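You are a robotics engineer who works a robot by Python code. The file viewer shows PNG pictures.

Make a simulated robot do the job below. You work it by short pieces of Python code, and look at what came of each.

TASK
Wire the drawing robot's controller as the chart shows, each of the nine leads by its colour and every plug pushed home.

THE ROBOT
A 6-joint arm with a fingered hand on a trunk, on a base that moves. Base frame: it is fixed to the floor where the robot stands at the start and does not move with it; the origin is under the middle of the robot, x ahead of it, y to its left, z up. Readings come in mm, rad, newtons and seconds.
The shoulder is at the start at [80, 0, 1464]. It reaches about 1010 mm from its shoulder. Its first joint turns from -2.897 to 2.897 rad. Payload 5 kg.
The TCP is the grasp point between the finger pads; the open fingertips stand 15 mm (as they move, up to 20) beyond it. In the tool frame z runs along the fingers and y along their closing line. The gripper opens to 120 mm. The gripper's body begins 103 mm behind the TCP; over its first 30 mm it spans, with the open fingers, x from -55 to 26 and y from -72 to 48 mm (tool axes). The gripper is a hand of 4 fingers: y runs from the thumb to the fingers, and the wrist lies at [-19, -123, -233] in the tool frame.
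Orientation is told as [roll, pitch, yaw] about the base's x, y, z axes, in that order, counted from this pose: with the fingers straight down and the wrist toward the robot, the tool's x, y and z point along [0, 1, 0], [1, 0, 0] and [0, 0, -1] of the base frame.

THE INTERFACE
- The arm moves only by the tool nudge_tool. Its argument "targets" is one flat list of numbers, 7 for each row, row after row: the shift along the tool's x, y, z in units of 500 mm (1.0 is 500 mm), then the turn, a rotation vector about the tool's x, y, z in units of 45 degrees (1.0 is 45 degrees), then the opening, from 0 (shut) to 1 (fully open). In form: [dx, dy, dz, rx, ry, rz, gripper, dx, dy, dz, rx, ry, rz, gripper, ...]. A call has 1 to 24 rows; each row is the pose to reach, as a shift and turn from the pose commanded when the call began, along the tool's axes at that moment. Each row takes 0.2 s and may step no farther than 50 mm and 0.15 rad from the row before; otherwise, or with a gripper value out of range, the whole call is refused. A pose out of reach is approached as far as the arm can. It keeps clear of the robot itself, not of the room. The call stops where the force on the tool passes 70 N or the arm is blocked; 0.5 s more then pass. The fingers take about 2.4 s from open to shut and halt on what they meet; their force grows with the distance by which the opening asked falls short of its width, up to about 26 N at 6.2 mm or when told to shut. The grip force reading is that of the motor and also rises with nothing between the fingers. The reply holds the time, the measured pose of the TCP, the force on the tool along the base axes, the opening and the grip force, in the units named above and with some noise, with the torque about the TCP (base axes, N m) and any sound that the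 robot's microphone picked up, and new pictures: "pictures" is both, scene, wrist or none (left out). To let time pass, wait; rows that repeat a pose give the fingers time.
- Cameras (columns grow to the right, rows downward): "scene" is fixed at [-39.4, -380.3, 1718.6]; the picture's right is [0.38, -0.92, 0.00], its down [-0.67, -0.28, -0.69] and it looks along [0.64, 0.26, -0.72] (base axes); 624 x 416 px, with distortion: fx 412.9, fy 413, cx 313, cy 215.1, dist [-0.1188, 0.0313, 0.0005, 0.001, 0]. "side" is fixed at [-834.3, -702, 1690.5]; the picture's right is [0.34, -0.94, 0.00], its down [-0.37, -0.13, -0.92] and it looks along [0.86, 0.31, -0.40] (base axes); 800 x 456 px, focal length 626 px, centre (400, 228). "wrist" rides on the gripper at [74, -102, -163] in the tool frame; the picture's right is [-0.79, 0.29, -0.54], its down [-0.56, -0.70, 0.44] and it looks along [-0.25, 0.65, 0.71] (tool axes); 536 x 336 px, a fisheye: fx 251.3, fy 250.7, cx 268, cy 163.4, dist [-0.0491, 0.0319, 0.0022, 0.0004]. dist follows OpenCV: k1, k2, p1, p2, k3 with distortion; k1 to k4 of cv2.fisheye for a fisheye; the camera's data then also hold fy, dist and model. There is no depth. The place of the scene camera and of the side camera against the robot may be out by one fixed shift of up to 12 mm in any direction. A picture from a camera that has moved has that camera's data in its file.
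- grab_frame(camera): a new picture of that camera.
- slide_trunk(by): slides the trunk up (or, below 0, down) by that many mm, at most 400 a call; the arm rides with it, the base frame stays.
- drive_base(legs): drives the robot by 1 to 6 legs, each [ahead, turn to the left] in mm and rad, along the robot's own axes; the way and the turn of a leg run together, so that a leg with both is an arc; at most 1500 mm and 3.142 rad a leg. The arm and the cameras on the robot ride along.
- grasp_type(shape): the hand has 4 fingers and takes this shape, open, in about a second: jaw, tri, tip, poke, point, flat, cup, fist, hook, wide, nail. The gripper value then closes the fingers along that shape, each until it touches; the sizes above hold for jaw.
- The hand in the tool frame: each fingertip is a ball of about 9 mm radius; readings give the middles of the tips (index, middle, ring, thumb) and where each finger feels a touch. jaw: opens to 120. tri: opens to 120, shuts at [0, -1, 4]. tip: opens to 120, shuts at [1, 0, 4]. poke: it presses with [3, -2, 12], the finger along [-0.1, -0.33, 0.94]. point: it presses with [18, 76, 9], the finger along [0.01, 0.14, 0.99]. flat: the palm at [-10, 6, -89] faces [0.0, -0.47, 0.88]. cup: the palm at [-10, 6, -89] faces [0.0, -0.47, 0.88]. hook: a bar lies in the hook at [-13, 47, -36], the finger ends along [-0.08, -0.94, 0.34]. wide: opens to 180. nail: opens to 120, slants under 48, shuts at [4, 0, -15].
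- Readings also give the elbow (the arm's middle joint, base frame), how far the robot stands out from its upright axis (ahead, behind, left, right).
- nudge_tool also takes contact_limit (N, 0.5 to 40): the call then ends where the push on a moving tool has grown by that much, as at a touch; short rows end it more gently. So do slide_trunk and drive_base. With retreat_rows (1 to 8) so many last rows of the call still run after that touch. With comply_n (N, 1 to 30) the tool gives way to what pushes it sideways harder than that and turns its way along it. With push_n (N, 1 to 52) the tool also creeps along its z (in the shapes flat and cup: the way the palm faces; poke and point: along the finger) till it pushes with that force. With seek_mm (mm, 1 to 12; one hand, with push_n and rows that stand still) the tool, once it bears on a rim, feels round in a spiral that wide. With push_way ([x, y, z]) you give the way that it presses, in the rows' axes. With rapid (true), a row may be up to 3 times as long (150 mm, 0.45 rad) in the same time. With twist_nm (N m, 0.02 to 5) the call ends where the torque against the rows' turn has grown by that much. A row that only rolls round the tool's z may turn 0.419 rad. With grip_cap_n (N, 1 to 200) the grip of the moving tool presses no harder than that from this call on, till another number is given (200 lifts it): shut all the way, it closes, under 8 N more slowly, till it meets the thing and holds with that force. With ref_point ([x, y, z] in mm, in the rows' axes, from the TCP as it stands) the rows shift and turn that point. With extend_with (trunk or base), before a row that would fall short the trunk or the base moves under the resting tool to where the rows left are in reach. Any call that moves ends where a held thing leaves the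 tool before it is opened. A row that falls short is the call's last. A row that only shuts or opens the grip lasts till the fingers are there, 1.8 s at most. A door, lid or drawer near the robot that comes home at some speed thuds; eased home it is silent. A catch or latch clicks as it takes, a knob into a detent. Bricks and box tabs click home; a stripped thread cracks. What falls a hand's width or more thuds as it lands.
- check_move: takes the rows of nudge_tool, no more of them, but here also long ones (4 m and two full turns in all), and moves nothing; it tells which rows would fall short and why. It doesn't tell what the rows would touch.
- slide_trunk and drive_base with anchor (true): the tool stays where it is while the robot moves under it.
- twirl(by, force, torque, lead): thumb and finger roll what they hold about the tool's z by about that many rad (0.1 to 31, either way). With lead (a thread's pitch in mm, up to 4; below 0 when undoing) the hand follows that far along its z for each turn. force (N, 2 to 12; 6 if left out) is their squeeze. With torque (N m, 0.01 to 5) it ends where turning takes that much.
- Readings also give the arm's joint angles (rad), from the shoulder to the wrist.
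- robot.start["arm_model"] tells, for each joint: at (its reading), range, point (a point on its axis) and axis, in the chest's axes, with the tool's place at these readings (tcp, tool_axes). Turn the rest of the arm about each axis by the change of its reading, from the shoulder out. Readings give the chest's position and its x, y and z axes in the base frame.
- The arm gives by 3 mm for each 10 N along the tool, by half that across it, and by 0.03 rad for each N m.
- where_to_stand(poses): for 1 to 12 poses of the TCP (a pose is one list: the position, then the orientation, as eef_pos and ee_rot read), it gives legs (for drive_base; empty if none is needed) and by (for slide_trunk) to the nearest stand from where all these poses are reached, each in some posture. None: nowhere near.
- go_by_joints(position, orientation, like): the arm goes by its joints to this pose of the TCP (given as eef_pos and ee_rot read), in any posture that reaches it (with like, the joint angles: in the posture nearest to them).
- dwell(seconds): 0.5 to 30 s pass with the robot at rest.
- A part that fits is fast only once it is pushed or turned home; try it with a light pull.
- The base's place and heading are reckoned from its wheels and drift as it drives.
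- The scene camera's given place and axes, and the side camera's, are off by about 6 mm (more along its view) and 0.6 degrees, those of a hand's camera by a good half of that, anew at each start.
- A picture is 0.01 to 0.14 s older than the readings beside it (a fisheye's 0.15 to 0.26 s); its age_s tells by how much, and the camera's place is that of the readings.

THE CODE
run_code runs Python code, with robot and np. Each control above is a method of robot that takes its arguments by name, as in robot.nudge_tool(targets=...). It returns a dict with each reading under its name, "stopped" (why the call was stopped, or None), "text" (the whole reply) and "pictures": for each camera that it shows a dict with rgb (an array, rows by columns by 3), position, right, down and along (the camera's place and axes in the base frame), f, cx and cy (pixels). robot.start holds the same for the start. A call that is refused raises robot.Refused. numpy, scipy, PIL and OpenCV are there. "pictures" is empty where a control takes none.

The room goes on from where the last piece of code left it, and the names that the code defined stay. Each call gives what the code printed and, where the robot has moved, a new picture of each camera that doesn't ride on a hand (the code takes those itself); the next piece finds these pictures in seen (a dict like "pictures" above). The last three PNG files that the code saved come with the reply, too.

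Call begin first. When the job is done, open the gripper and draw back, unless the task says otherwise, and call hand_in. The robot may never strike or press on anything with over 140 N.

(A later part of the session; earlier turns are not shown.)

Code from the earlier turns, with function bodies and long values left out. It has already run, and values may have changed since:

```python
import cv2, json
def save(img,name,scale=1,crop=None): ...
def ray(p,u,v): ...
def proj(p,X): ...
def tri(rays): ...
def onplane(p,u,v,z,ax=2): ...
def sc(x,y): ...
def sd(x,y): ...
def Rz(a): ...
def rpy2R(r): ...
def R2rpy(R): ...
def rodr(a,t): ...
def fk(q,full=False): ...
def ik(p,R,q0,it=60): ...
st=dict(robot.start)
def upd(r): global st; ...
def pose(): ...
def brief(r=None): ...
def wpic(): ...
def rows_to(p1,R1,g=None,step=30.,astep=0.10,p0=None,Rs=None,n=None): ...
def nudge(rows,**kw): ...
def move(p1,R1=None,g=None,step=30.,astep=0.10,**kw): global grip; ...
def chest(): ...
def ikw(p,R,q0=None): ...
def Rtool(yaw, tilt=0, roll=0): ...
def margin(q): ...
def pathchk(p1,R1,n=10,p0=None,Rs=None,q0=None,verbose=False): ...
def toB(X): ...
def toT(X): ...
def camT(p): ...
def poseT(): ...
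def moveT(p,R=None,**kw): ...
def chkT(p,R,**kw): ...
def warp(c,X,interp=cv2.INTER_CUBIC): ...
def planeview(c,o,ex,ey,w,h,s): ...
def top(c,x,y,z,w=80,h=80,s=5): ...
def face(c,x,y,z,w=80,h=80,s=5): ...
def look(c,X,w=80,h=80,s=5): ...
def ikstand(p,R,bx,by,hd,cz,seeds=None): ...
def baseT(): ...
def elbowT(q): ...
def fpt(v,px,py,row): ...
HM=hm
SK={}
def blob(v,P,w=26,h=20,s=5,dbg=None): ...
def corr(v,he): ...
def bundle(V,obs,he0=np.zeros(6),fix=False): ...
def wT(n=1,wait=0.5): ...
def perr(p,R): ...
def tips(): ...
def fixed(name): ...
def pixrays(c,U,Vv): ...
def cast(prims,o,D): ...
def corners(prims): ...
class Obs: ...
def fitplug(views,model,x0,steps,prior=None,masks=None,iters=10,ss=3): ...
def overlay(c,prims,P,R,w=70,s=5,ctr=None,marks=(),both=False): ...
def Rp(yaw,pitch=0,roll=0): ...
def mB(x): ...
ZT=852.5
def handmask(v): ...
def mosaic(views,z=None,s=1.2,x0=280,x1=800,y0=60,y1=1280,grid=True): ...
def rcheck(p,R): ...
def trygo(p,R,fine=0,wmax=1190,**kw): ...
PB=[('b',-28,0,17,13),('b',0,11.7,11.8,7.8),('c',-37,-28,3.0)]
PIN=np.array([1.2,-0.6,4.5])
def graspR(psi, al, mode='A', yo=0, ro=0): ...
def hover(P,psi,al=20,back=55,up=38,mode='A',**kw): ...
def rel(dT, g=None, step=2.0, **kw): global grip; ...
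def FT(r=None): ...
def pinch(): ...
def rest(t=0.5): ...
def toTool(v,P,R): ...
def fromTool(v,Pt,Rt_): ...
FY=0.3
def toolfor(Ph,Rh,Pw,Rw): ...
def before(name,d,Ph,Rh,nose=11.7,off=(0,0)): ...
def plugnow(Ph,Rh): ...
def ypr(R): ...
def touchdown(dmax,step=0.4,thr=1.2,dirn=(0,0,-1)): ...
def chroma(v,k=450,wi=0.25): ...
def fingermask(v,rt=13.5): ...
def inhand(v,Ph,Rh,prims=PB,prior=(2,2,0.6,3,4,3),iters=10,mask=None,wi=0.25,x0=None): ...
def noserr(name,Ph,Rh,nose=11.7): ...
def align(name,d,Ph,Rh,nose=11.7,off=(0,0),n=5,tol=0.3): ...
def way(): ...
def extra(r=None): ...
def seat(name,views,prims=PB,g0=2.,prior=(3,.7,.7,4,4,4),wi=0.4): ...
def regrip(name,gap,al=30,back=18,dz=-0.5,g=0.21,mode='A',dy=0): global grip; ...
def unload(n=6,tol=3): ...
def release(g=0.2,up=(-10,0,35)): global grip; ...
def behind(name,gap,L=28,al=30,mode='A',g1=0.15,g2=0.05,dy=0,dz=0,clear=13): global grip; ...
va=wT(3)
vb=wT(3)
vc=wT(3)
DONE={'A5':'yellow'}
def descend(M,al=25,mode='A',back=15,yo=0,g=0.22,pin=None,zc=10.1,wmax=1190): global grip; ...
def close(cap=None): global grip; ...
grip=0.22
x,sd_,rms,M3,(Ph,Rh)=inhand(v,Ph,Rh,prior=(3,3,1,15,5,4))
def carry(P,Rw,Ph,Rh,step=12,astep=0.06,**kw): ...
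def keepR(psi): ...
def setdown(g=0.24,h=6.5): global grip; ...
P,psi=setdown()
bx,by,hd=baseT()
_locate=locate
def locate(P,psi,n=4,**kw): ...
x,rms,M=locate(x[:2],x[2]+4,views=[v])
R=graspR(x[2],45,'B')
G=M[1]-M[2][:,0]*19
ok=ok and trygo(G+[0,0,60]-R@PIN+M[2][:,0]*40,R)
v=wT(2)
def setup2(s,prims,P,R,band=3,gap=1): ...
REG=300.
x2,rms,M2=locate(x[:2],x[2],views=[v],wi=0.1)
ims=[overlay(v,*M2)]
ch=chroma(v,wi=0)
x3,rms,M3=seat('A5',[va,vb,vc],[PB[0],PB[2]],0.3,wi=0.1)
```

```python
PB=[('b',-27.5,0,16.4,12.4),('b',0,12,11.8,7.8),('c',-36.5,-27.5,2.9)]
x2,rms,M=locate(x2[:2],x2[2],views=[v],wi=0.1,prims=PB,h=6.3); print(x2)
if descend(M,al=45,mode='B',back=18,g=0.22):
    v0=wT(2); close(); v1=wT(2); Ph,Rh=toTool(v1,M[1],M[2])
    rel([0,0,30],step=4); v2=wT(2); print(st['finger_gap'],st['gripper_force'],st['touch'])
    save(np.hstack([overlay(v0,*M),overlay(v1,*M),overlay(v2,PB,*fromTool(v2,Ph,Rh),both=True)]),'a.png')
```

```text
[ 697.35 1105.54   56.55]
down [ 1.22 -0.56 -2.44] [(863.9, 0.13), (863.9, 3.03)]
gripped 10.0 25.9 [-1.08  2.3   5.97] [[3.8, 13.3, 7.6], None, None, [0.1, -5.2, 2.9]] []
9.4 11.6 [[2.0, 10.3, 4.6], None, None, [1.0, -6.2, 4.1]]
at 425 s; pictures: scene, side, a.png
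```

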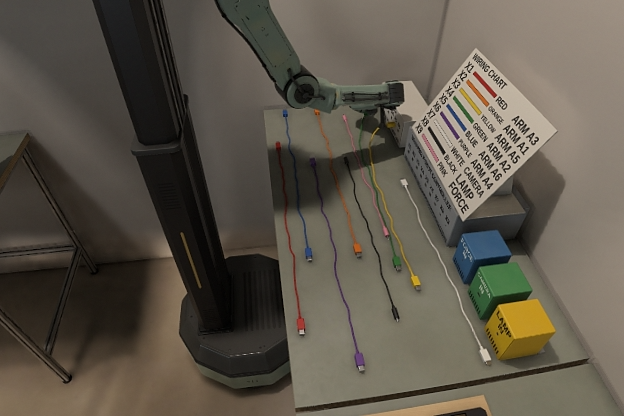

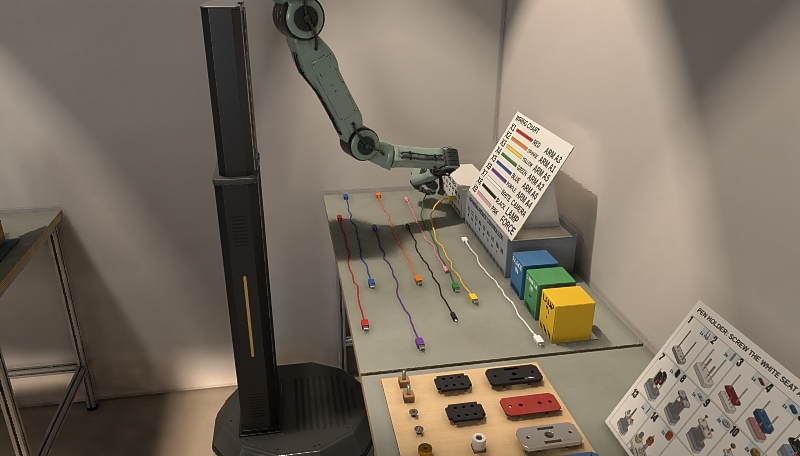

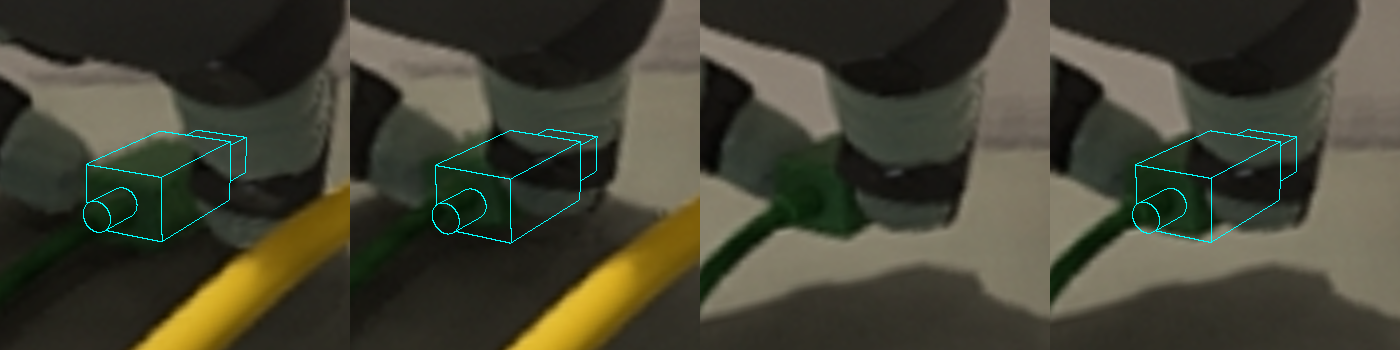

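```python
def gain(im,g=1.8): return np.clip(255*(im/255.)**(1/g),0,255).astype(np.uint8)
v2=wT(4)
print(v0['tips'][[0,3]],v1['tips'][[0,3]],v2['tips'][[0,3]])
save(np.hstack([gain(look(v,fromTool(v,Ph,Rh)[0]-M[2][:,0]*22,50,50,9)) for v in(v0,v1,v2)]),'a.png')
```

```text
[[  1.5  21.9   5.8]
 [ -0.4 -24.3   3.7]] [[  2.8  17.3   4.9]
 [  0.7 -12.2   2.9]] [[  1.1  17.3   4.6]
 [  0.8 -14.4   3.7]]
at 425 s; pictures: scene, side, a.png
```

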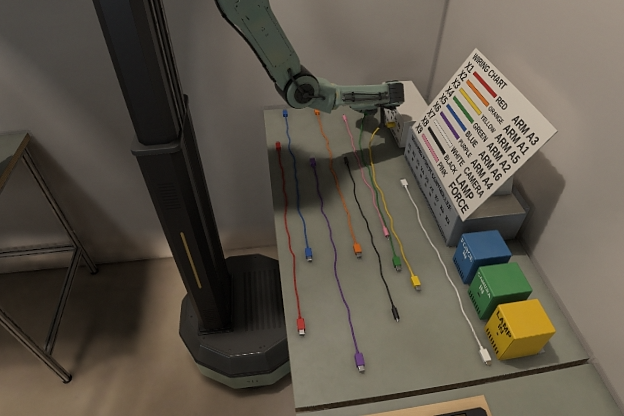

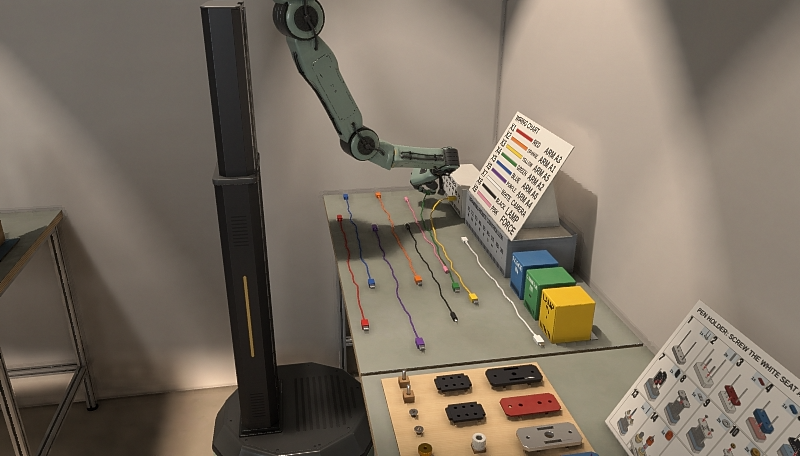

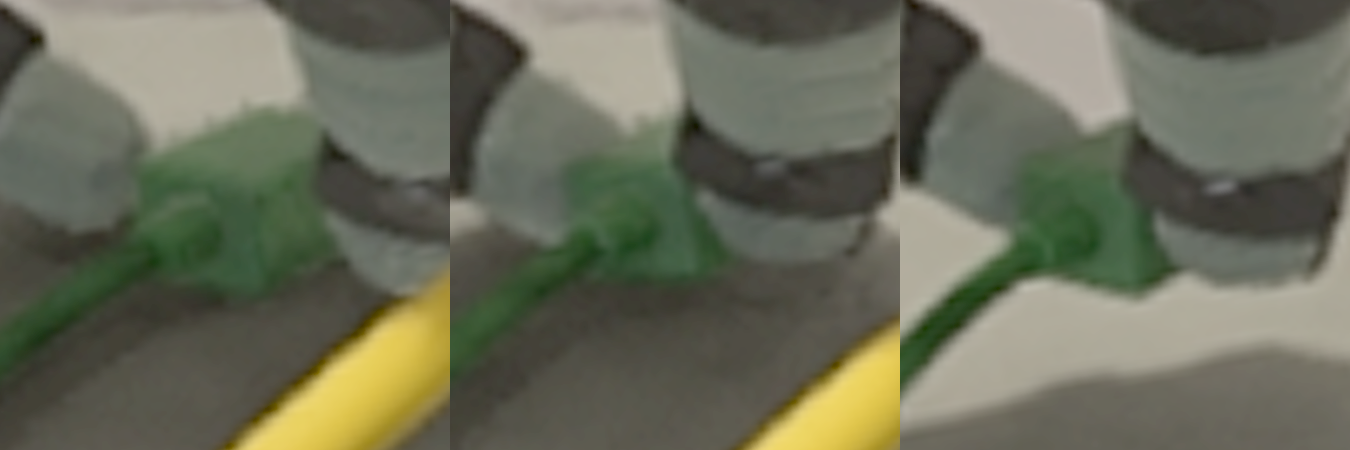

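```python
def descend(M,al=25,mode='A',back=15,yo=0,ro=0,g=0.22,pin=None,zc=9.5,wmax=1190,lift=0.6):
    global grip
    pin=PIN if pin is None else pin
    psi=ypr(M[2])[0]; R=graspR(psi,al,mode,yo,ro); G=M[1]-M[2][:,0]*back; G[2]=ZT+zc; grip=g
    if not trygo(G+[0,0,28]-R@pin,R,fine=1,wmax=wmax): return False
    trygo(G+[0,0,15]-R@pin,R,fine=2,contact_limit=4,wmax=wmax)
    if st['stopped']: return False
    p,_=poseT(); r=rel(G-R@pin-p+[0,0,2.5],step=1.5,contact_limit=4)
    if r['stopped']: print('early touch',pinch()-G,FT()); return False
    log=touchdown(7,0.5,thr=0.9)
    for i in range(3):
        if FT()[2]<1.0: break
        rel([0,0,lift]); rest()
    p,R_=poseT(); t=tips()@R_.T+p
    print('down',pinch()-G,log[-2:],FT(),'tip z',t[0,2]-ZT,t[3,2]-ZT)
    return True
rel([0,0,-22],step=3); touchdown(8,0.6,thr=1.0); grip=0.22; nudge([[0]*6+[grip]]*2); rel([0,0,25],step=4)
R=graspR(57,45,'B'); trygo(G+[0,0,55]-R@PIN+M[2][:,0]*35,R)
v=wT(2); x2,rms,M=locate(x2[:2],x2[2],views=[v],wi=0.1,prims=PB,h=6.3); print(x2,rms); ims=[overlay(v,*M)]
if descend(M,al=45,mode='B',back=18,ro=4):
    v0=wT(2); close(cap=11); v1=wT(2); Ph,Rh=toTool(v1,M[1],M[2])
    rel([0,0,30],step=4); v2=wT(3); print(st['finger_gap'],st['gripper_force'],st['touch'],st['fingertips'])
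    ims+=[overlay(v0,*M),overlay(v1,*M),overlay(v2,PB,*fromTool(v2,Ph,Rh))]
    save(np.hstack([gain(look(v,fromTool(v,Ph,Rh)[0]-M[2][:,0]*22,50,50,9)) for v in(v0,v1,v2)]),'b.png')
save(gain(np.hstack(ims)),'a.png')
```

```text
[ 695.29 1103.01   58.44] [12.3]
down [1.69 1.2  0.94] [(866.6, 0.4), (865.0, 1.32)] [-0.23  0.33  1.37] tip z 11.22592461596355 9.646225107488249
gripped 16.6 11.1 [ 0.2  -0.13  0.16] [[0.5, 9.4, 4.4], None, None, [1.1, -7.8, 3.1]] []
16.6 11.0 [[0.8, 8.8, 4.3], None, None, [0.5, -7.8, 2.8]] [[2.2, 16.3, 4.5], [-12.2, -3.2, -69.4], [-33.4, -6.6, -78.2], [-0.3, -15.3, 3.0]]
at 465 s; pictures: scene, side, b.png, a.png
```

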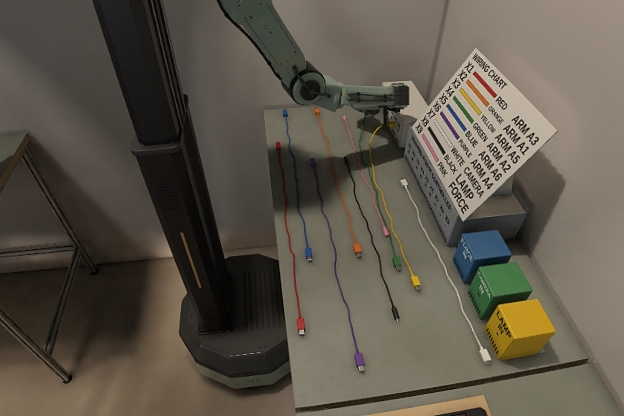

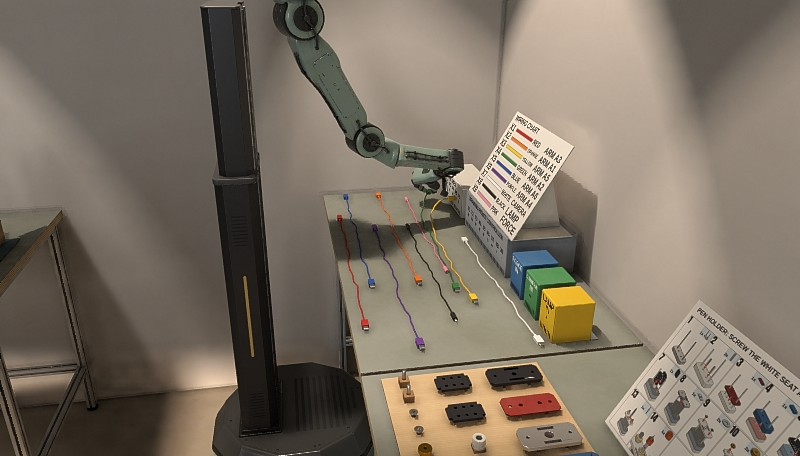

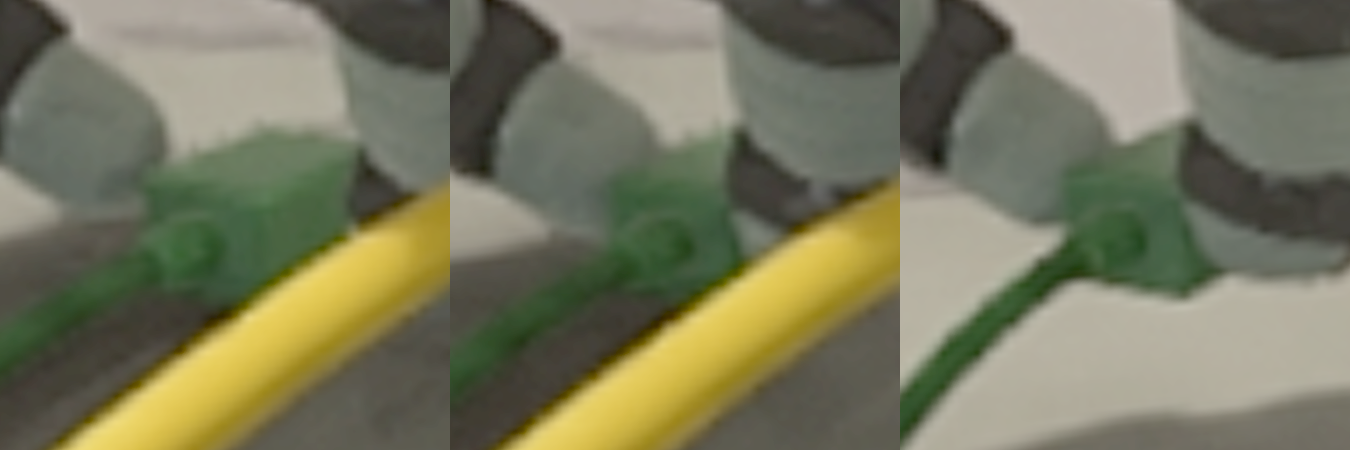

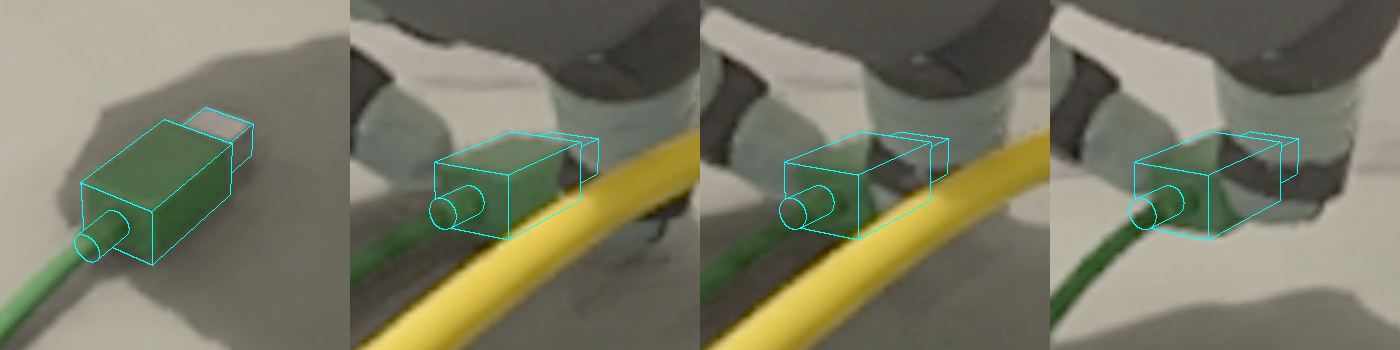

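```python
def Pd(name,d,nose=12): return SK[name]+Rp(FY)@[-nose-d,0,0]
print(carry(Pd('A2',45),Rp(30),Ph,Rh), carry(Pd('A2',25),Rp(FY),Ph,Rh,fine=1))
v=wT(3); ims=[gain(overlay(v,PB,*fromTool(v,Ph,Rh),both=True,w=60,s=6))]
x,sd_,rms,M3,(Ph3,Rh3)=inhand(v,Ph,Rh,prims=PB,prior=(1,1,1,2,2,2),wi=0.1); print(x,sd_,rms); ims.append(gain(overlay(v,*M3,w=60,s=6)))
print(st['finger_gap'],st['gripper_force'],st['touch'],noserr('A2',Ph,Rh,12),noserr('A2',Ph3,Rh3,12))
save(np.hstack(ims),'a.png'); save(v['rgb'],'b.png',1.5)
```

```text
True True
[ 1.73 -1.95 -0.16 -0.62  2.25 -2.45] [0.72 0.6  0.42 1.51 1.37 1.69] [24.2]
16.4 10.7 [[0.8, 9.7, 4.4], None, None, [1.6, -8.2, 3.0]] [-24.64  -1.02  -1.06] [-22.94  -3.25  -0.19]
at 471 s; pictures: scene, side, a.png, b.png
```

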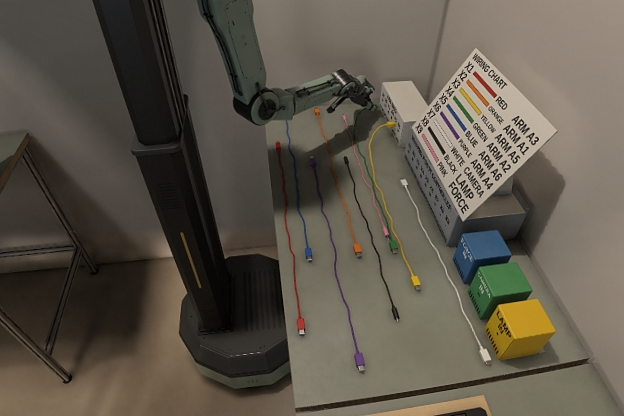

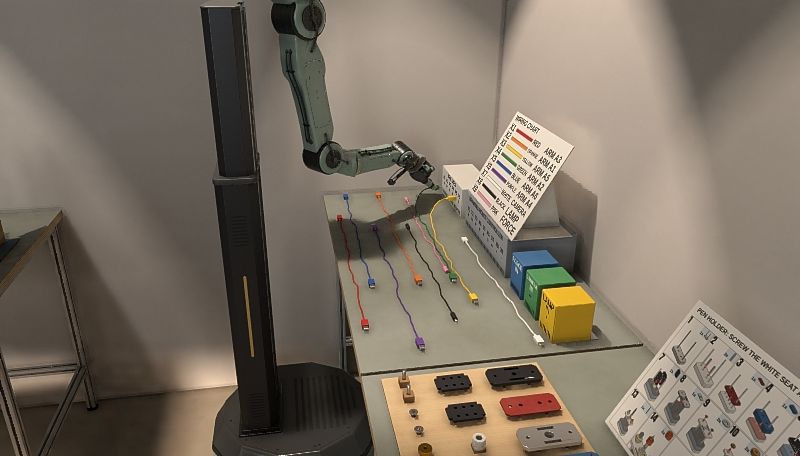

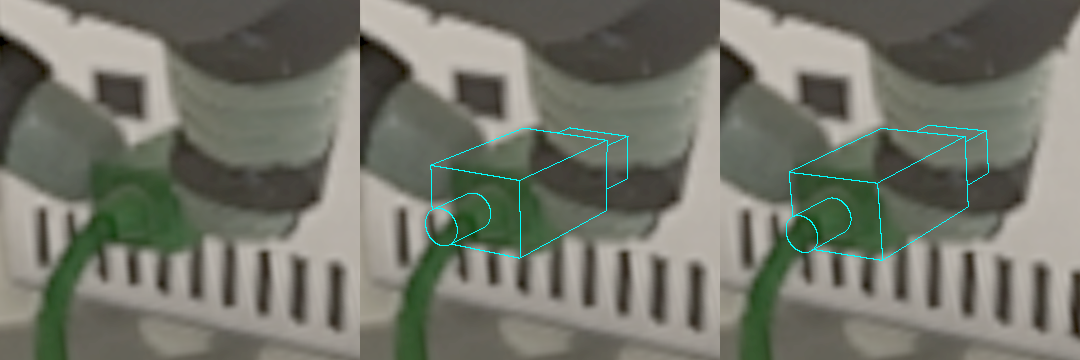

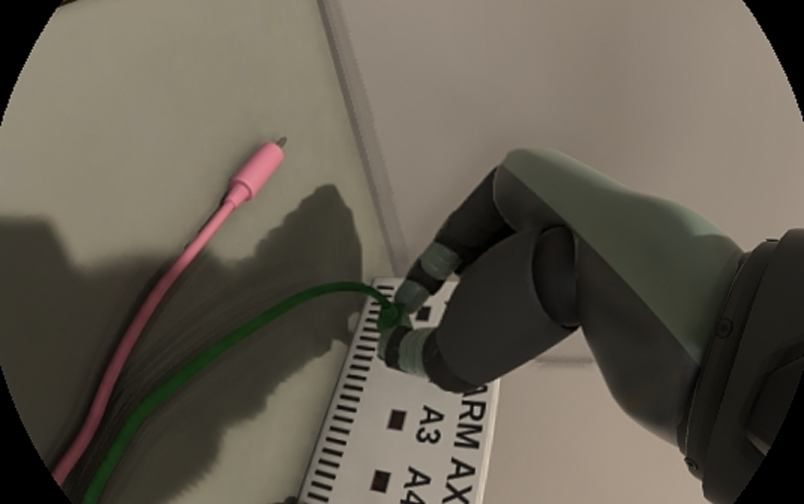

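```python
def handview(v,Ph,Rh,w=44,s=14,ctr=(-20,0,0)):
    P,R=fromTool(v,Ph,Rh); X=P+R@np.array(ctr,float); d=X-v['position']; d/=np.linalg.norm(d); ex=np.cross(d,R[:,2]); ex/=np.linalg.norm(ex); ey=np.cross(d,ex)
    im=gain(planeview(v,X,ex,ey,w,w,s)).copy()
    for i in range(2,w,5):
        for j in range(2,w,5): cv2.circle(im,(int(i*s),int(j*s)),1,(255,0,0),-1)
    return im
save(np.hstack([handview(v2,Ph,Rh),handview(v,Ph,Rh)]),'a.png')
for k in('A3','A4'):
    b=blob(v,SK[k]); print(k,None if b is None else b[1]-SK[k])
print(v2['tips'][[0,3]],v['tips'][[0,3]])
```

```text
A3 None
A4 None
[[  2.2  16.3   4.5]
 [ -0.3 -15.3   3. ]] [[  2.3  14.5   3.9]
 [ -0.4 -16.4   3.3]]
at 471 s; pictures: a.png
```

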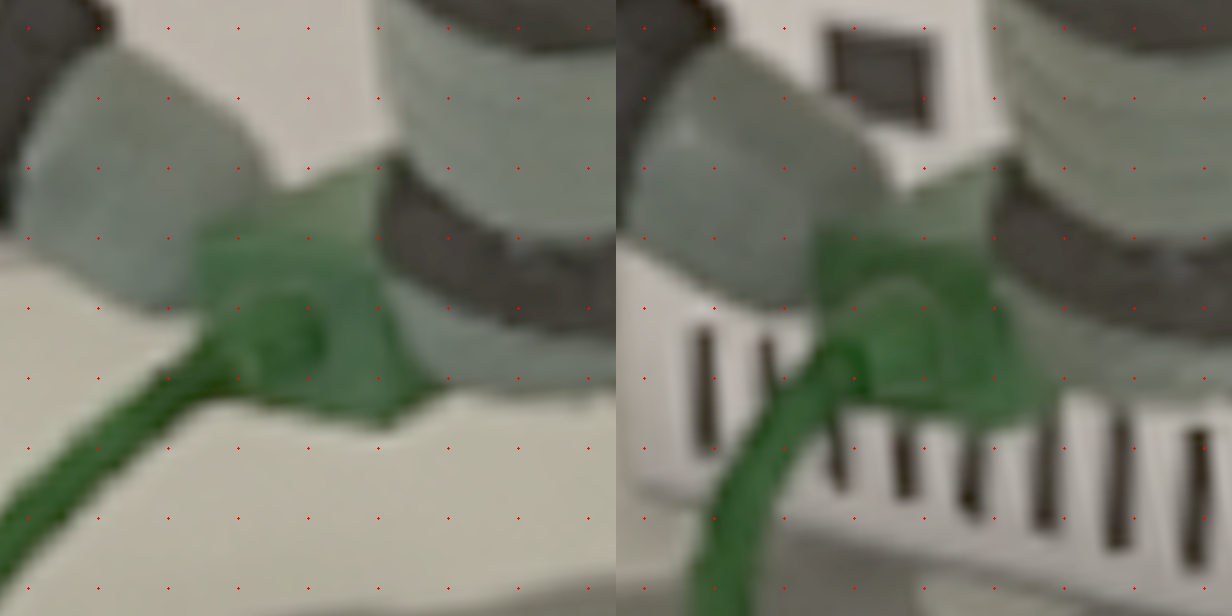

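```python
def blob(v,P,w=26,h=20,s=5,mask=None,maxd=420):
    mask=fingermask(v) if mask is None else mask
    corners=np.array([P+[0,a*w/2,b*h/2] for a in(-1,0,1) for b in(-1,0,1)]); uv=proj(v,corners)
    if (uv[:,0]<1).any() or (uv[:,0]>534).any() or (uv[:,1]<1).any() or (uv[:,1]>334).any(): return None
    if mask[uv[:,1].astype(int),uv[:,0].astype(int)].any(): return None
    dvec=P-v['position']; dist=np.linalg.norm(dvec)
    if dist>maxd or dvec[0]/dist<0.2: return None
    g=cv2.GaussianBlur(face(v,*P,w,h,s).astype(float).max(2),(0,0),1.0)
    bg=np.median(np.r_[g[:,:5].ravel(),g[:,-5:].ravel(),g[-5:].ravel()])
    lo=np.percentile(g[int(3*s):-int(3*s),int(5*s):-int(5*s)],1.5)
    if lo>0.72*bg: return None
    m=(g<(bg+lo)/2*1.0+0.1*(bg-lo)).astype(np.uint8); n,lab,stt,cen=cv2.connectedComponentsWithStats(m); best=None
    for k in range(1,n):
        x,y,ww,hh,a=stt[k]
        if x==0 or y==0 or x+ww==m.shape[1] or y+hh==m.shape[0] or a<6*s*s: continue
        if best is None or a>stt[best][4]: best=k
    if best is None: return None
    cx,cy=cen[best]; Q=P+np.array([0,w/2-(cx+.5)/s,h/2-(cy+.5)/s])
    return proj(v,Q),Q,stt[best][2]/s,stt[best][3]/s,stt[best][4]/s/s
Z=np.zeros_like(HM)
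for k in('A1','A3','A4'):
    b=blob(v,SK[k],w=22,h=16,mask=Z); print(k,None if b is None else b[1]-SK[k])
print(Ph+Rh@[-18,0,0],Ph3+Rh3@[-18,0,0])
im=face(v,761,1085,900,170,50,6).copy()
for k in('A1','A2','A3','A4'): cv2.drawMarker(im,(int((1085+85-SK[k][1])*6),int((925-SK[k][2])*6)),(255,0,0),cv2.MARKER_CROSS,14,1)
save(im,'a.png')
```

```text
A1 None
A3 [ 0.   -1.42 -0.11]
A4 [ 0.   -1.77  0.15]
[ 5.13 -0.31  5.33] [ 4.03 -2.23  6.69]
at 471 s; pictures: a.png
```

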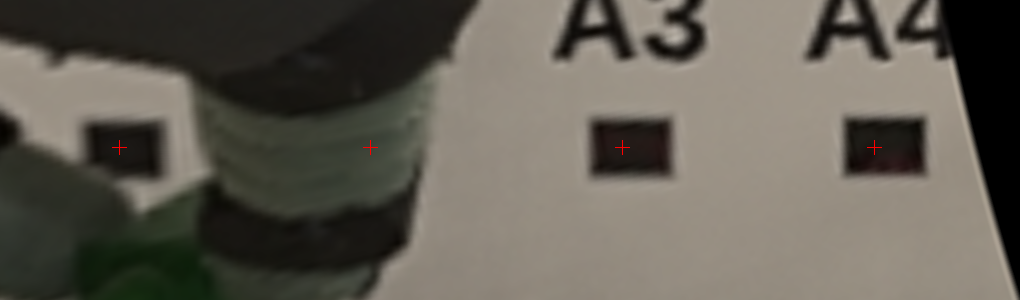

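```python
print(align('A2',4,Ph,Rh,12,off=(0.8,0)))
r=rel([10,0,0],step=0.5,contact_limit=3); print(r['stopped']); rest(); print(noserr('A2',Ph,Rh,12),FT())
v=wT(2); ims=[handview(v,Ph,Rh,60,8)]
r=nudge([[0]*6+[grip]]*6,push_n=8,seek_mm=3,push_way=way()); print(extra())
rest(); print(noserr('A2',Ph,Rh,12),FT(),st['finger_gap'],st['gripper_force'])
v=wT(2); ims.append(handview(v,Ph,Rh,60,8)); save(np.hstack(ims),'a.png')
```

```text
[-4.28  0.8  -1.51]
stopped in row 5: the force on the tool changed by as much as was asked; the commanded pose now lies on the row's line, as far along as the tool got
[-4.23 -0.25  0.19] [-4.44 -0.16  0.4 ]
['the tool went since the first touch: [2.6, -8.1, 1.8]', 'stopped in row 6: it sank and bears again, or is held from two sides; the commanded pose is now the measured one']
[ 3.86 -2.1   1.49] [-4.29 -0.03  0.68] 16.9 11.2
at 496 s; pictures: scene, side, a.png
```

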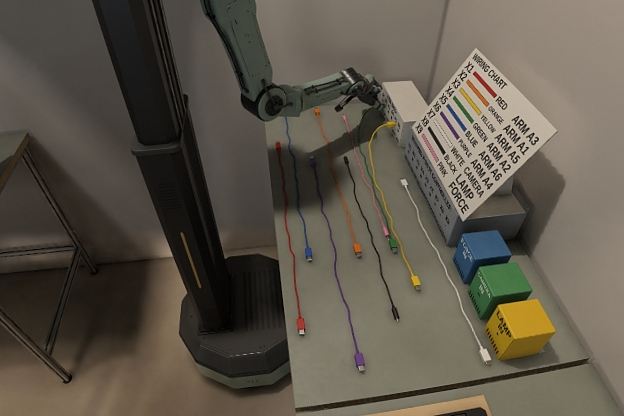

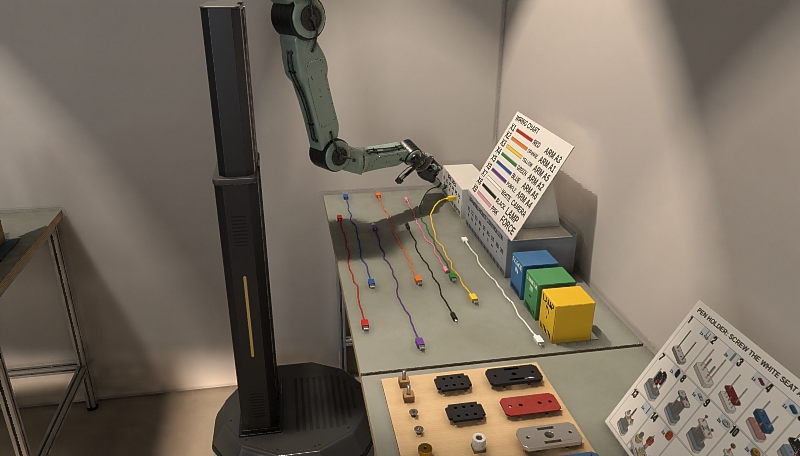

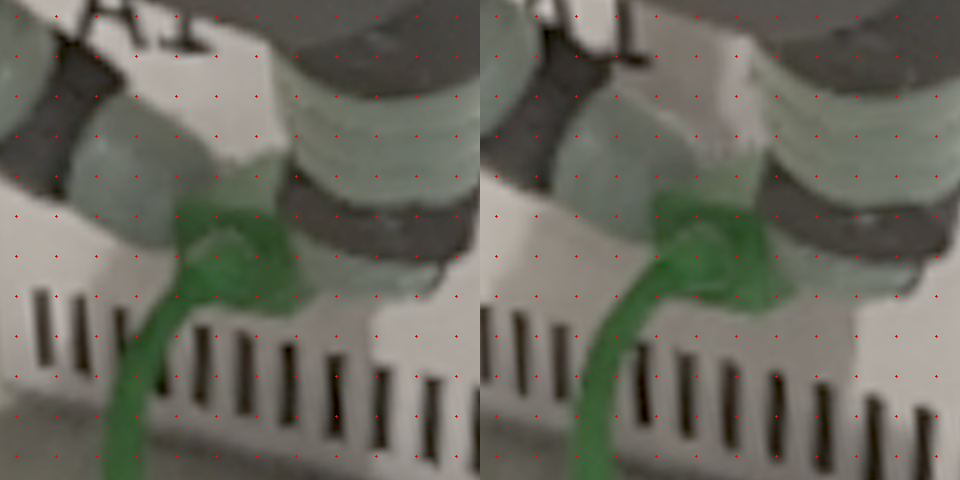

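```python
def pushhome(fmax=24,n=16,step=1.3,cap=200,verbose=True,after=1,side=True):
    if cap is not None: nudge([[0]*6+[grip]]*3,grip_cap_n=cap)
    rest(); p0=poseT()[0]; snapped=None
    for i in range(n):
        F=FT(); d=np.array([step,0,0])
        if side: d[1:]=np.clip(F[1:]*0.12,-0.6,0.6)
        r=rel(d,step=0.7); e=extra(); rest(); e+=extra()
        if verbose: print(poseT()[0]-p0,FT(),st['finger_gap'],st['gripper_force'],e)
        if any('snap' in l or 'click' in l for l in e) and snapped is None: snapped=i
        if snapped is not None and i>=snapped+after: break
        if FT()[0]<-fmax: break
    return snapped is not None
print(pushhome())
v=wT(2); save(handview(v,Ph,Rh,60,8),'a.png')
```

```text
[0.32 0.16 0.1 ] [-7.01 -0.49 -0.3 ] 14.2 26.2 []
[0.5  0.06 0.4 ] [-8.51  0.07  0.37] 14.3 26.2 []
[0.84 0.44 0.6 ] [-10.27   0.4    0.29] 14.3 25.6 []
[-0.09 -1.34  0.8 ] [-10.75  -0.23   0.97] 14.0 26.2 []
[ 4.12 -0.67  0.3 ] [-8.87  0.12  0.21] 14.3 25.6 []
[ 4.21 -0.72 -0.3 ] [-9.43 -0.74  0.7 ] 14.3 25.3 ['heard: snap']
[5.38 0.68 0.3 ] [-11.93   1.29   0.49] 14.4 25.9 []
True
at 506 s; pictures: scene, side, a.png
```

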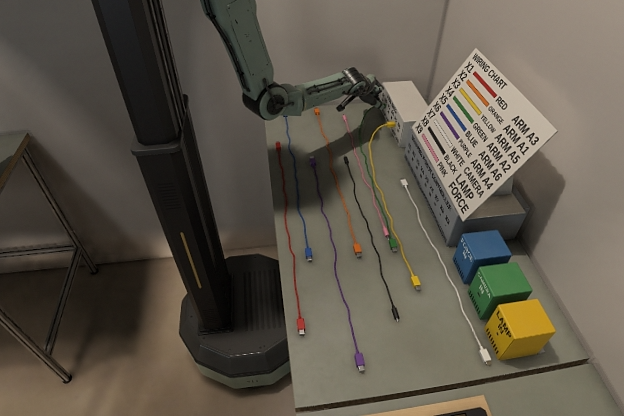

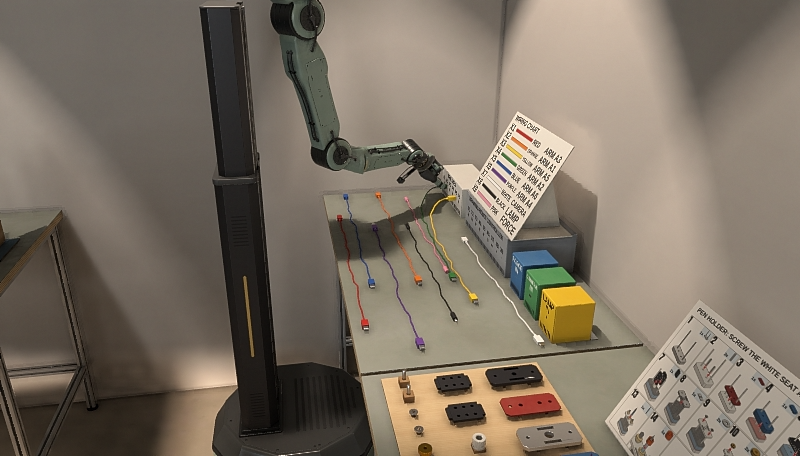

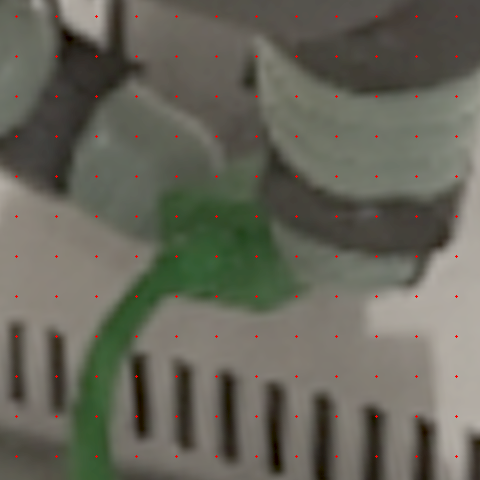

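```python
def release(g=0.2,up=(-14,0,35)):
    global grip
    rest(); F=FT()
    if F[0]<-6: rel([(F[0]+5)*0.25,0,0],step=1); rest()
    print('release at',FT()); grip=g; nudge([[0]*6+[grip]]*2); rest(); rel([-4,0,3],step=3); rel(up,step=5,contact_limit=8)
    if st['stopped']: print('!!',st['stopped'],FT())
def check(name,prims=None,poses=None,wi=0.1,show=True):
    prims=[PB[0],PB[2]] if prims is None else prims; y=SK[name][1]; vs=[]
    for p,R in poses or (([695,y-85,950.],Rtool(-10,0,0)),([715,y-75,950.],Rtool(-60,15,0))):
        if trygo(p,R): vs.append(wT(3))
    x,rms,M=seat(name,vs,prims,0.5,prior=(3,.6,.6,3,3,3),wi=wi); print('SEAT',name,x,rms)
    return np.hstack([gain(overlay(v,*M,both=True,w=60),1.3) for v in vs])
release()
trygo([690,1060,960.],Rtool(60,-20)); trygo([680,1030,960.],Rtool(0,0))
save(check('A2'),'a.png'); DONE['A2']='green'
```

```text
release at [-9.25  1.22  0.73]
SEAT A2 [ 1.89  0.05  0.38  0.86  0.8  -4.23] [11.4, 11.0]
at 523 s; pictures: scene, side, a.png
```

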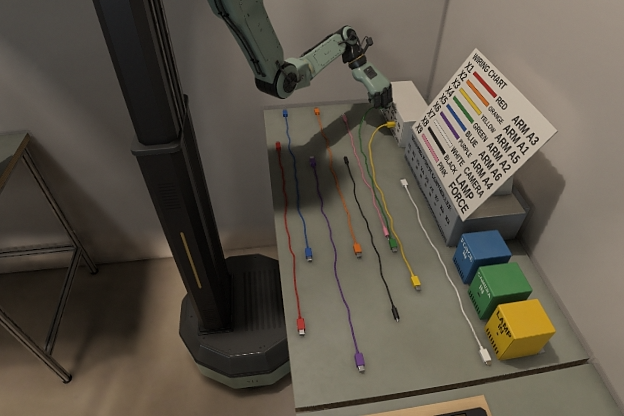

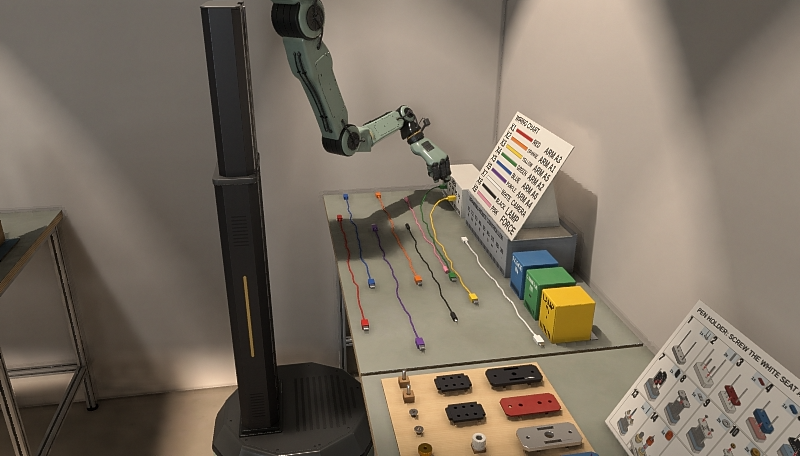

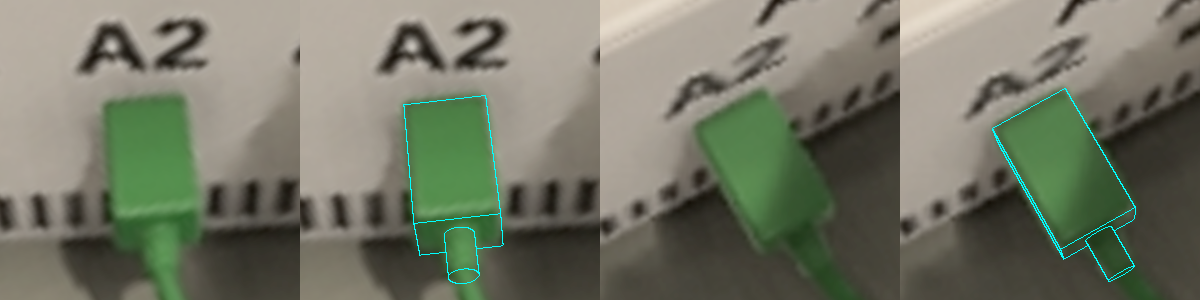

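```python
def gapview(v,name,w=44,s=8):
    im=gain(top(v,SK[name][0]-12,SK[name][1],SK[name][2]+4,w,w,s),1.3).copy()
    y=int((w/2-12)*s); cv2.line(im,(0,y),(20,y),(255,0,0),1); cv2.line(im,(w*s-20,y),(w*s,y),(255,0,0),1); return im
trygo([700,975,925.],Rtool(-90,10)); v=wT(4); print(v['position'])
ims=[gapview(v,'A2')]
trygo([700,900,925.],Rtool(-90,10)); v1=wT(4); ims+=[gapview(v1,'A5'),gapview(v1,'A2')]
save(np.hstack(ims),'a.png')
```

```text
[ 748.49 1079.92 1101.31]
at 526 s; pictures: scene, side, a.png
```

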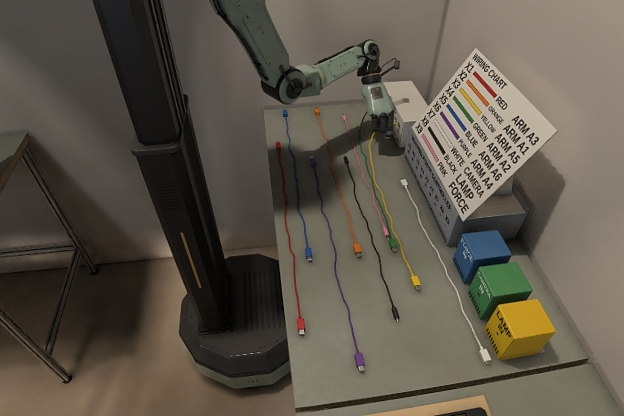

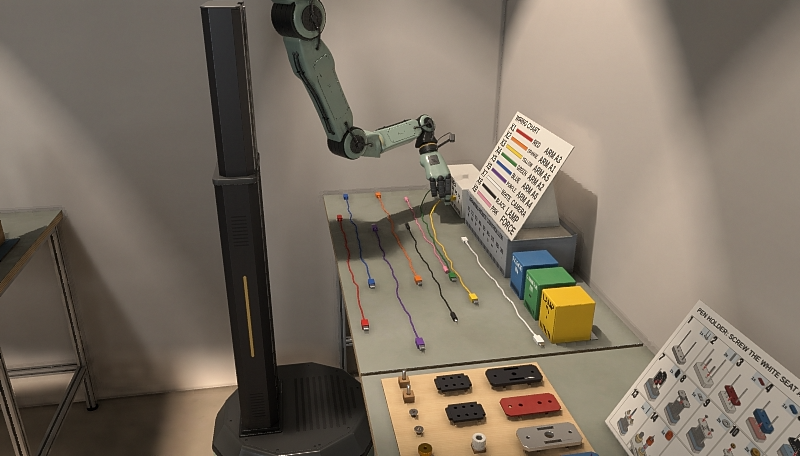

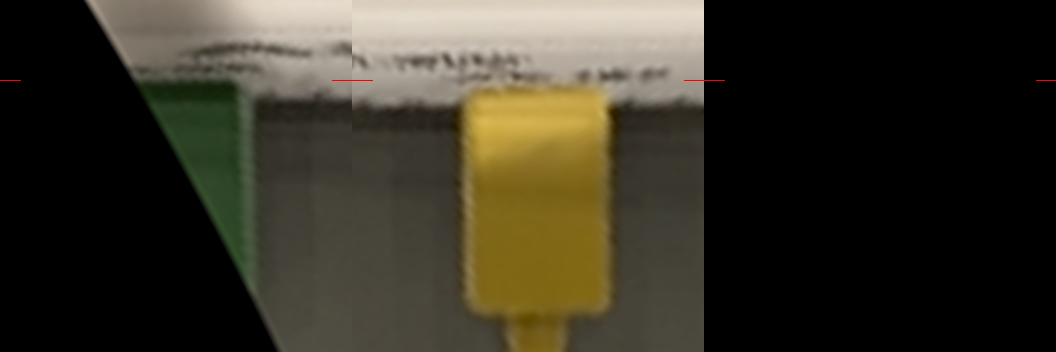

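```python
trygo([680,880,960.],Rtool(-50,10))
vs=[]
for p,R in (([690,690,915.],Rtool(-55,20)),([690,660,900.],Rtool(-30,10,-15)),([640,560,990.],Rtool(-20,0,20)),([600,300,990.],Rtool(-20,0,20))):
    if trygo(p,R): vs.append(wT(3))
def mW(x): return [('b',-x[4],0,x[5],x[6]),('b',0,x[7],x[8],x[9]),('c',-x[4]-9,-x[4],2.7)],np.array([x[0],x[1],ZT+x[6]/2+x[2]]),Rp(x[3])
REG=1.
x,sd_,rms=fitplug(vs[:2],mW,[723,730,0,90,26,16,8,12,12,4.5],[.4,.4,.4,1.5]+[.4]*6,prior=[4,4,.3,5,2,1,1,.5,.5,.5],masks=[fingermask(v) for v in vs[:2]],iters=12,ss=2); print(x,rms)
REG=300.
save(np.hstack([overlay(v,*mW(x),both=True) for v in vs[:2]]),'a.png'); save(mosaic(vs[2:],x0=480,y0=60,y1=900,s=1.5),'b.png')
```

```text
[720.91 728.07   0.63  93.79  26.85  15.61   8.61  11.15  13.51   3.25] [45.8, 26.4]
at 538 s; pictures: scene, side, a.png, b.png
```

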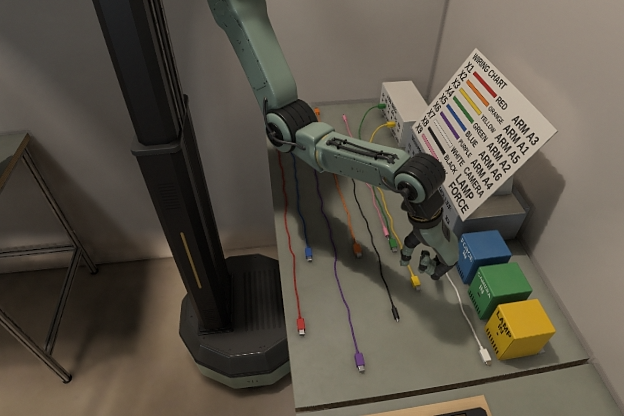

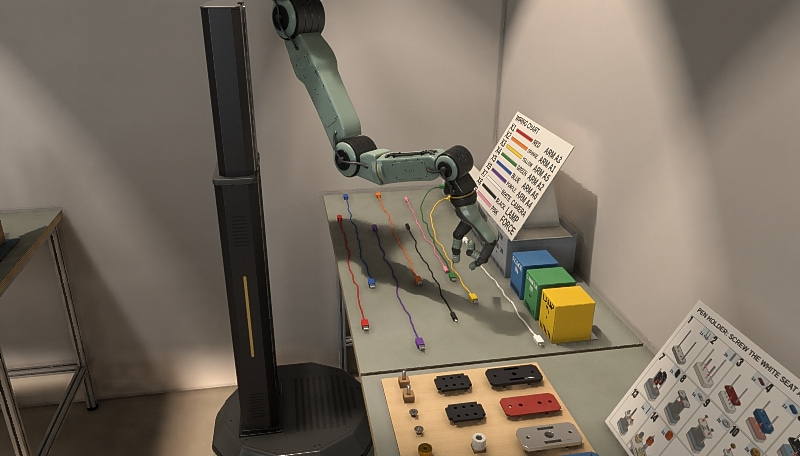

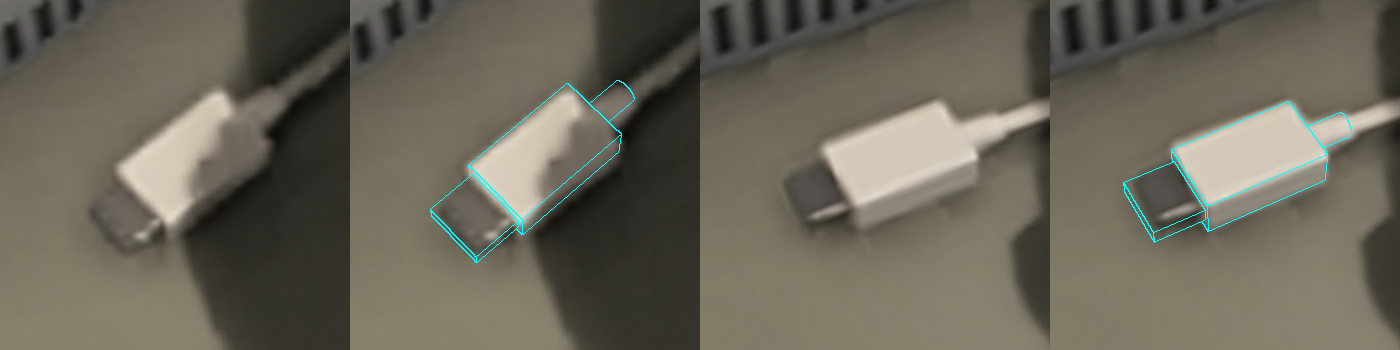

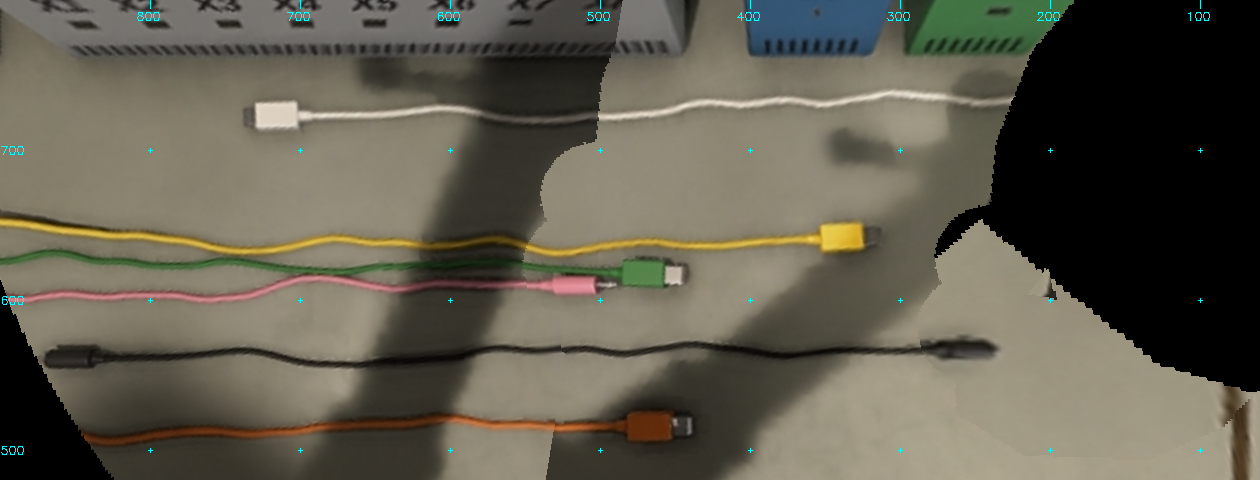

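```python
PW=[('b',-26.5,0,15.4,8.8),('b',0,10.5,12,4.5),('c',-35.5,-26.5,2.6)]
bx,by,hd=baseT()
def reach(p,R,czs=(1543,1500,1450,1400,1350,1300),b=None):
    b=baseT() if b is None else b; out=[]
    for cz in czs:
        s_=ikstand(np.array(p,float),R,b[0]-5,b[1]+1,b[2],cz); out.append('  --  ' if s_ is None else '%.2f/%3d'%(s_[1],s_[2][0]-b[0]+5))
    return out
print('drag',reach([738,122,875],Rtool(-90,25)))
print('drag2',reach([670,160,875],Rtool(-45,25)))
for psi in(-90,-60,-45,-30): print('pick',psi,reach([660,190,866],graspR(psi,20)))
for k in('CAMERA','X7','X4','X3','X1'): print(k,reach(SK[k]-[20,0,-4],graspR(0,25)))
print('LAMP',reach([746,148,904],graspR(0,25)))
for nm,P in dict(yel=(642,330),gr=(618,465),pink=(610,510),blk=(567,250),org=(516,460),pur=(458,140),blue=(385,470),red=(338,255)).items(): print(nm,reach([P[0],P[1],866],graspR(-90,25)))
```

```text
drag ['  --  ', '  --  ', '0.60/268', '0.84/260', '1.00/259', '0.90/262']
drag2 ['  --  ', '  --  ', '0.54/212', '0.80/205', '0.79/204', '0.67/206']
pick -90 ['  --  ', '  --  ', '  --  ', '  --  ', '  --  ', '0.21/372']
pick -60 ['  --  ', '  --  ', '0.60/314', '0.48/304', '0.37/303', '0.27/307']
pick -45 ['  --  ', '0.64/286', '0.71/273', '0.59/270', '0.48/272', '0.38/278']
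pick -30 ['0.61/264', '0.87/248', '0.85/241', '0.72/240', '0.61/244', '0.50/252']
CAMERA ['0.95/234', '1.12/227', '1.00/226', '0.87/230', '0.74/238', '0.62/249']
X7 ['0.85/137', '0.74/136', '0.63/141', '0.51/154', '0.38/173', '0.26/199']
X4 ['0.65/139', '0.55/137', '0.44/143', '0.33/155', '0.22/174', '0.11/199']
X3 ['0.58/147', '0.49/145', '0.38/150', '0.28/162', '0.17/180', '0.07/204']
X1 ['0.47/170', '0.38/168', '0.27/171', '0.17/181', '0.08/196', '  --  ']
LAMP ['  --  ', '0.63/268', '0.87/259', '1.03/257', '0.91/260', '0.79/266']
yel ['  --  ', '0.11/350', '0.16/322', '0.03/314', '  --  ', '  --  ']
gr ['0.02/286', '0.03/270', '  --  ', '  --  ', '  --  ', '  --  ']
pink ['  --  ', '  --  ', '  --  ', '  --  ', '  --  ', '  --  ']
blk ['  --  ', '0.32/293', '0.24/278', '0.12/273', '0.02/275', '  --  ']
org ['0.09/179', '  --  ', '  --  ', '  --  ', '  --  ', '  --  ']
pur ['  --  ', '0.48/246', '0.42/233', '0.31/229', '0.20/230', '0.11/234']
blue ['0.13/ 63', '0.04/ 59', '  --  ', '  --  ', '  --  ', '  --  ']
red ['0.49/134', '0.40/130', '0.29/129', '0.19/132', '0.09/139', '0.00/149']
at 538 s; pictures: none, as the robot has not moved
```

```python
def trunk(cz):
    r=upd(robot.slide_trunk(by=float(cz-st['chest position'][2]),anchor=True)); print('trunk',st['chest position'][2],r['stopped'],poseT()[0])
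trygo([620,330,960.],Rtool(-40,10)); trunk(1420)
vs=[]
for p,R in (([690,200,925.],Rtool(-40,10,-10)),([690,110,925.],Rtool(-35,10,-10)),([700,90,915.],Rtool(-70,25,0))):
    if trygo(p,R): vs.append(wT(3))
SK['LAMP']=np.array([766.7,148.,900.])
for v in vs:
    print([ (k,None if b is None else b[1]-SK[k]) for k in('FORCE','CAMERA','LAMP') for b in [blob(v,SK[k])]])
REG=1.; x,rms,M=locate([738,110],-90,views=vs[-2:],prims=PW,h=4.7,wi=1.); REG=300.; print(x,rms)
save(np.hstack([overlay(v,*M) for v in vs[-2:]]),'a.png'); save(np.hstack([v['rgb'] for v in vs[-2:]]),'b.png',1.2)
```

```text
trunk 1423.3 None [620.49 328.87 959.3 ]
[('FORCE', array([ 0.  , -1.14, -0.44])), ('CAMERA', array([ 0.  , -1.37, -0.68])), ('LAMP', array([ 0.  , -1.05, -0.81]))]
[('FORCE', None), ('CAMERA', array([ 0.  ,  1.69, -2.41])), ('LAMP', array([ 0.  ,  1.04, -2.56]))]
[('FORCE', None), ('CAMERA', array([ 0.  ,  2.97, -2.15])), ('LAMP', array([ 0.  ,  1.85, -2.04]))]
[737.85 111.18 -89.07] [24.9, 45.1]
at 548 s; pictures: scene, side, a.png, b.png
```

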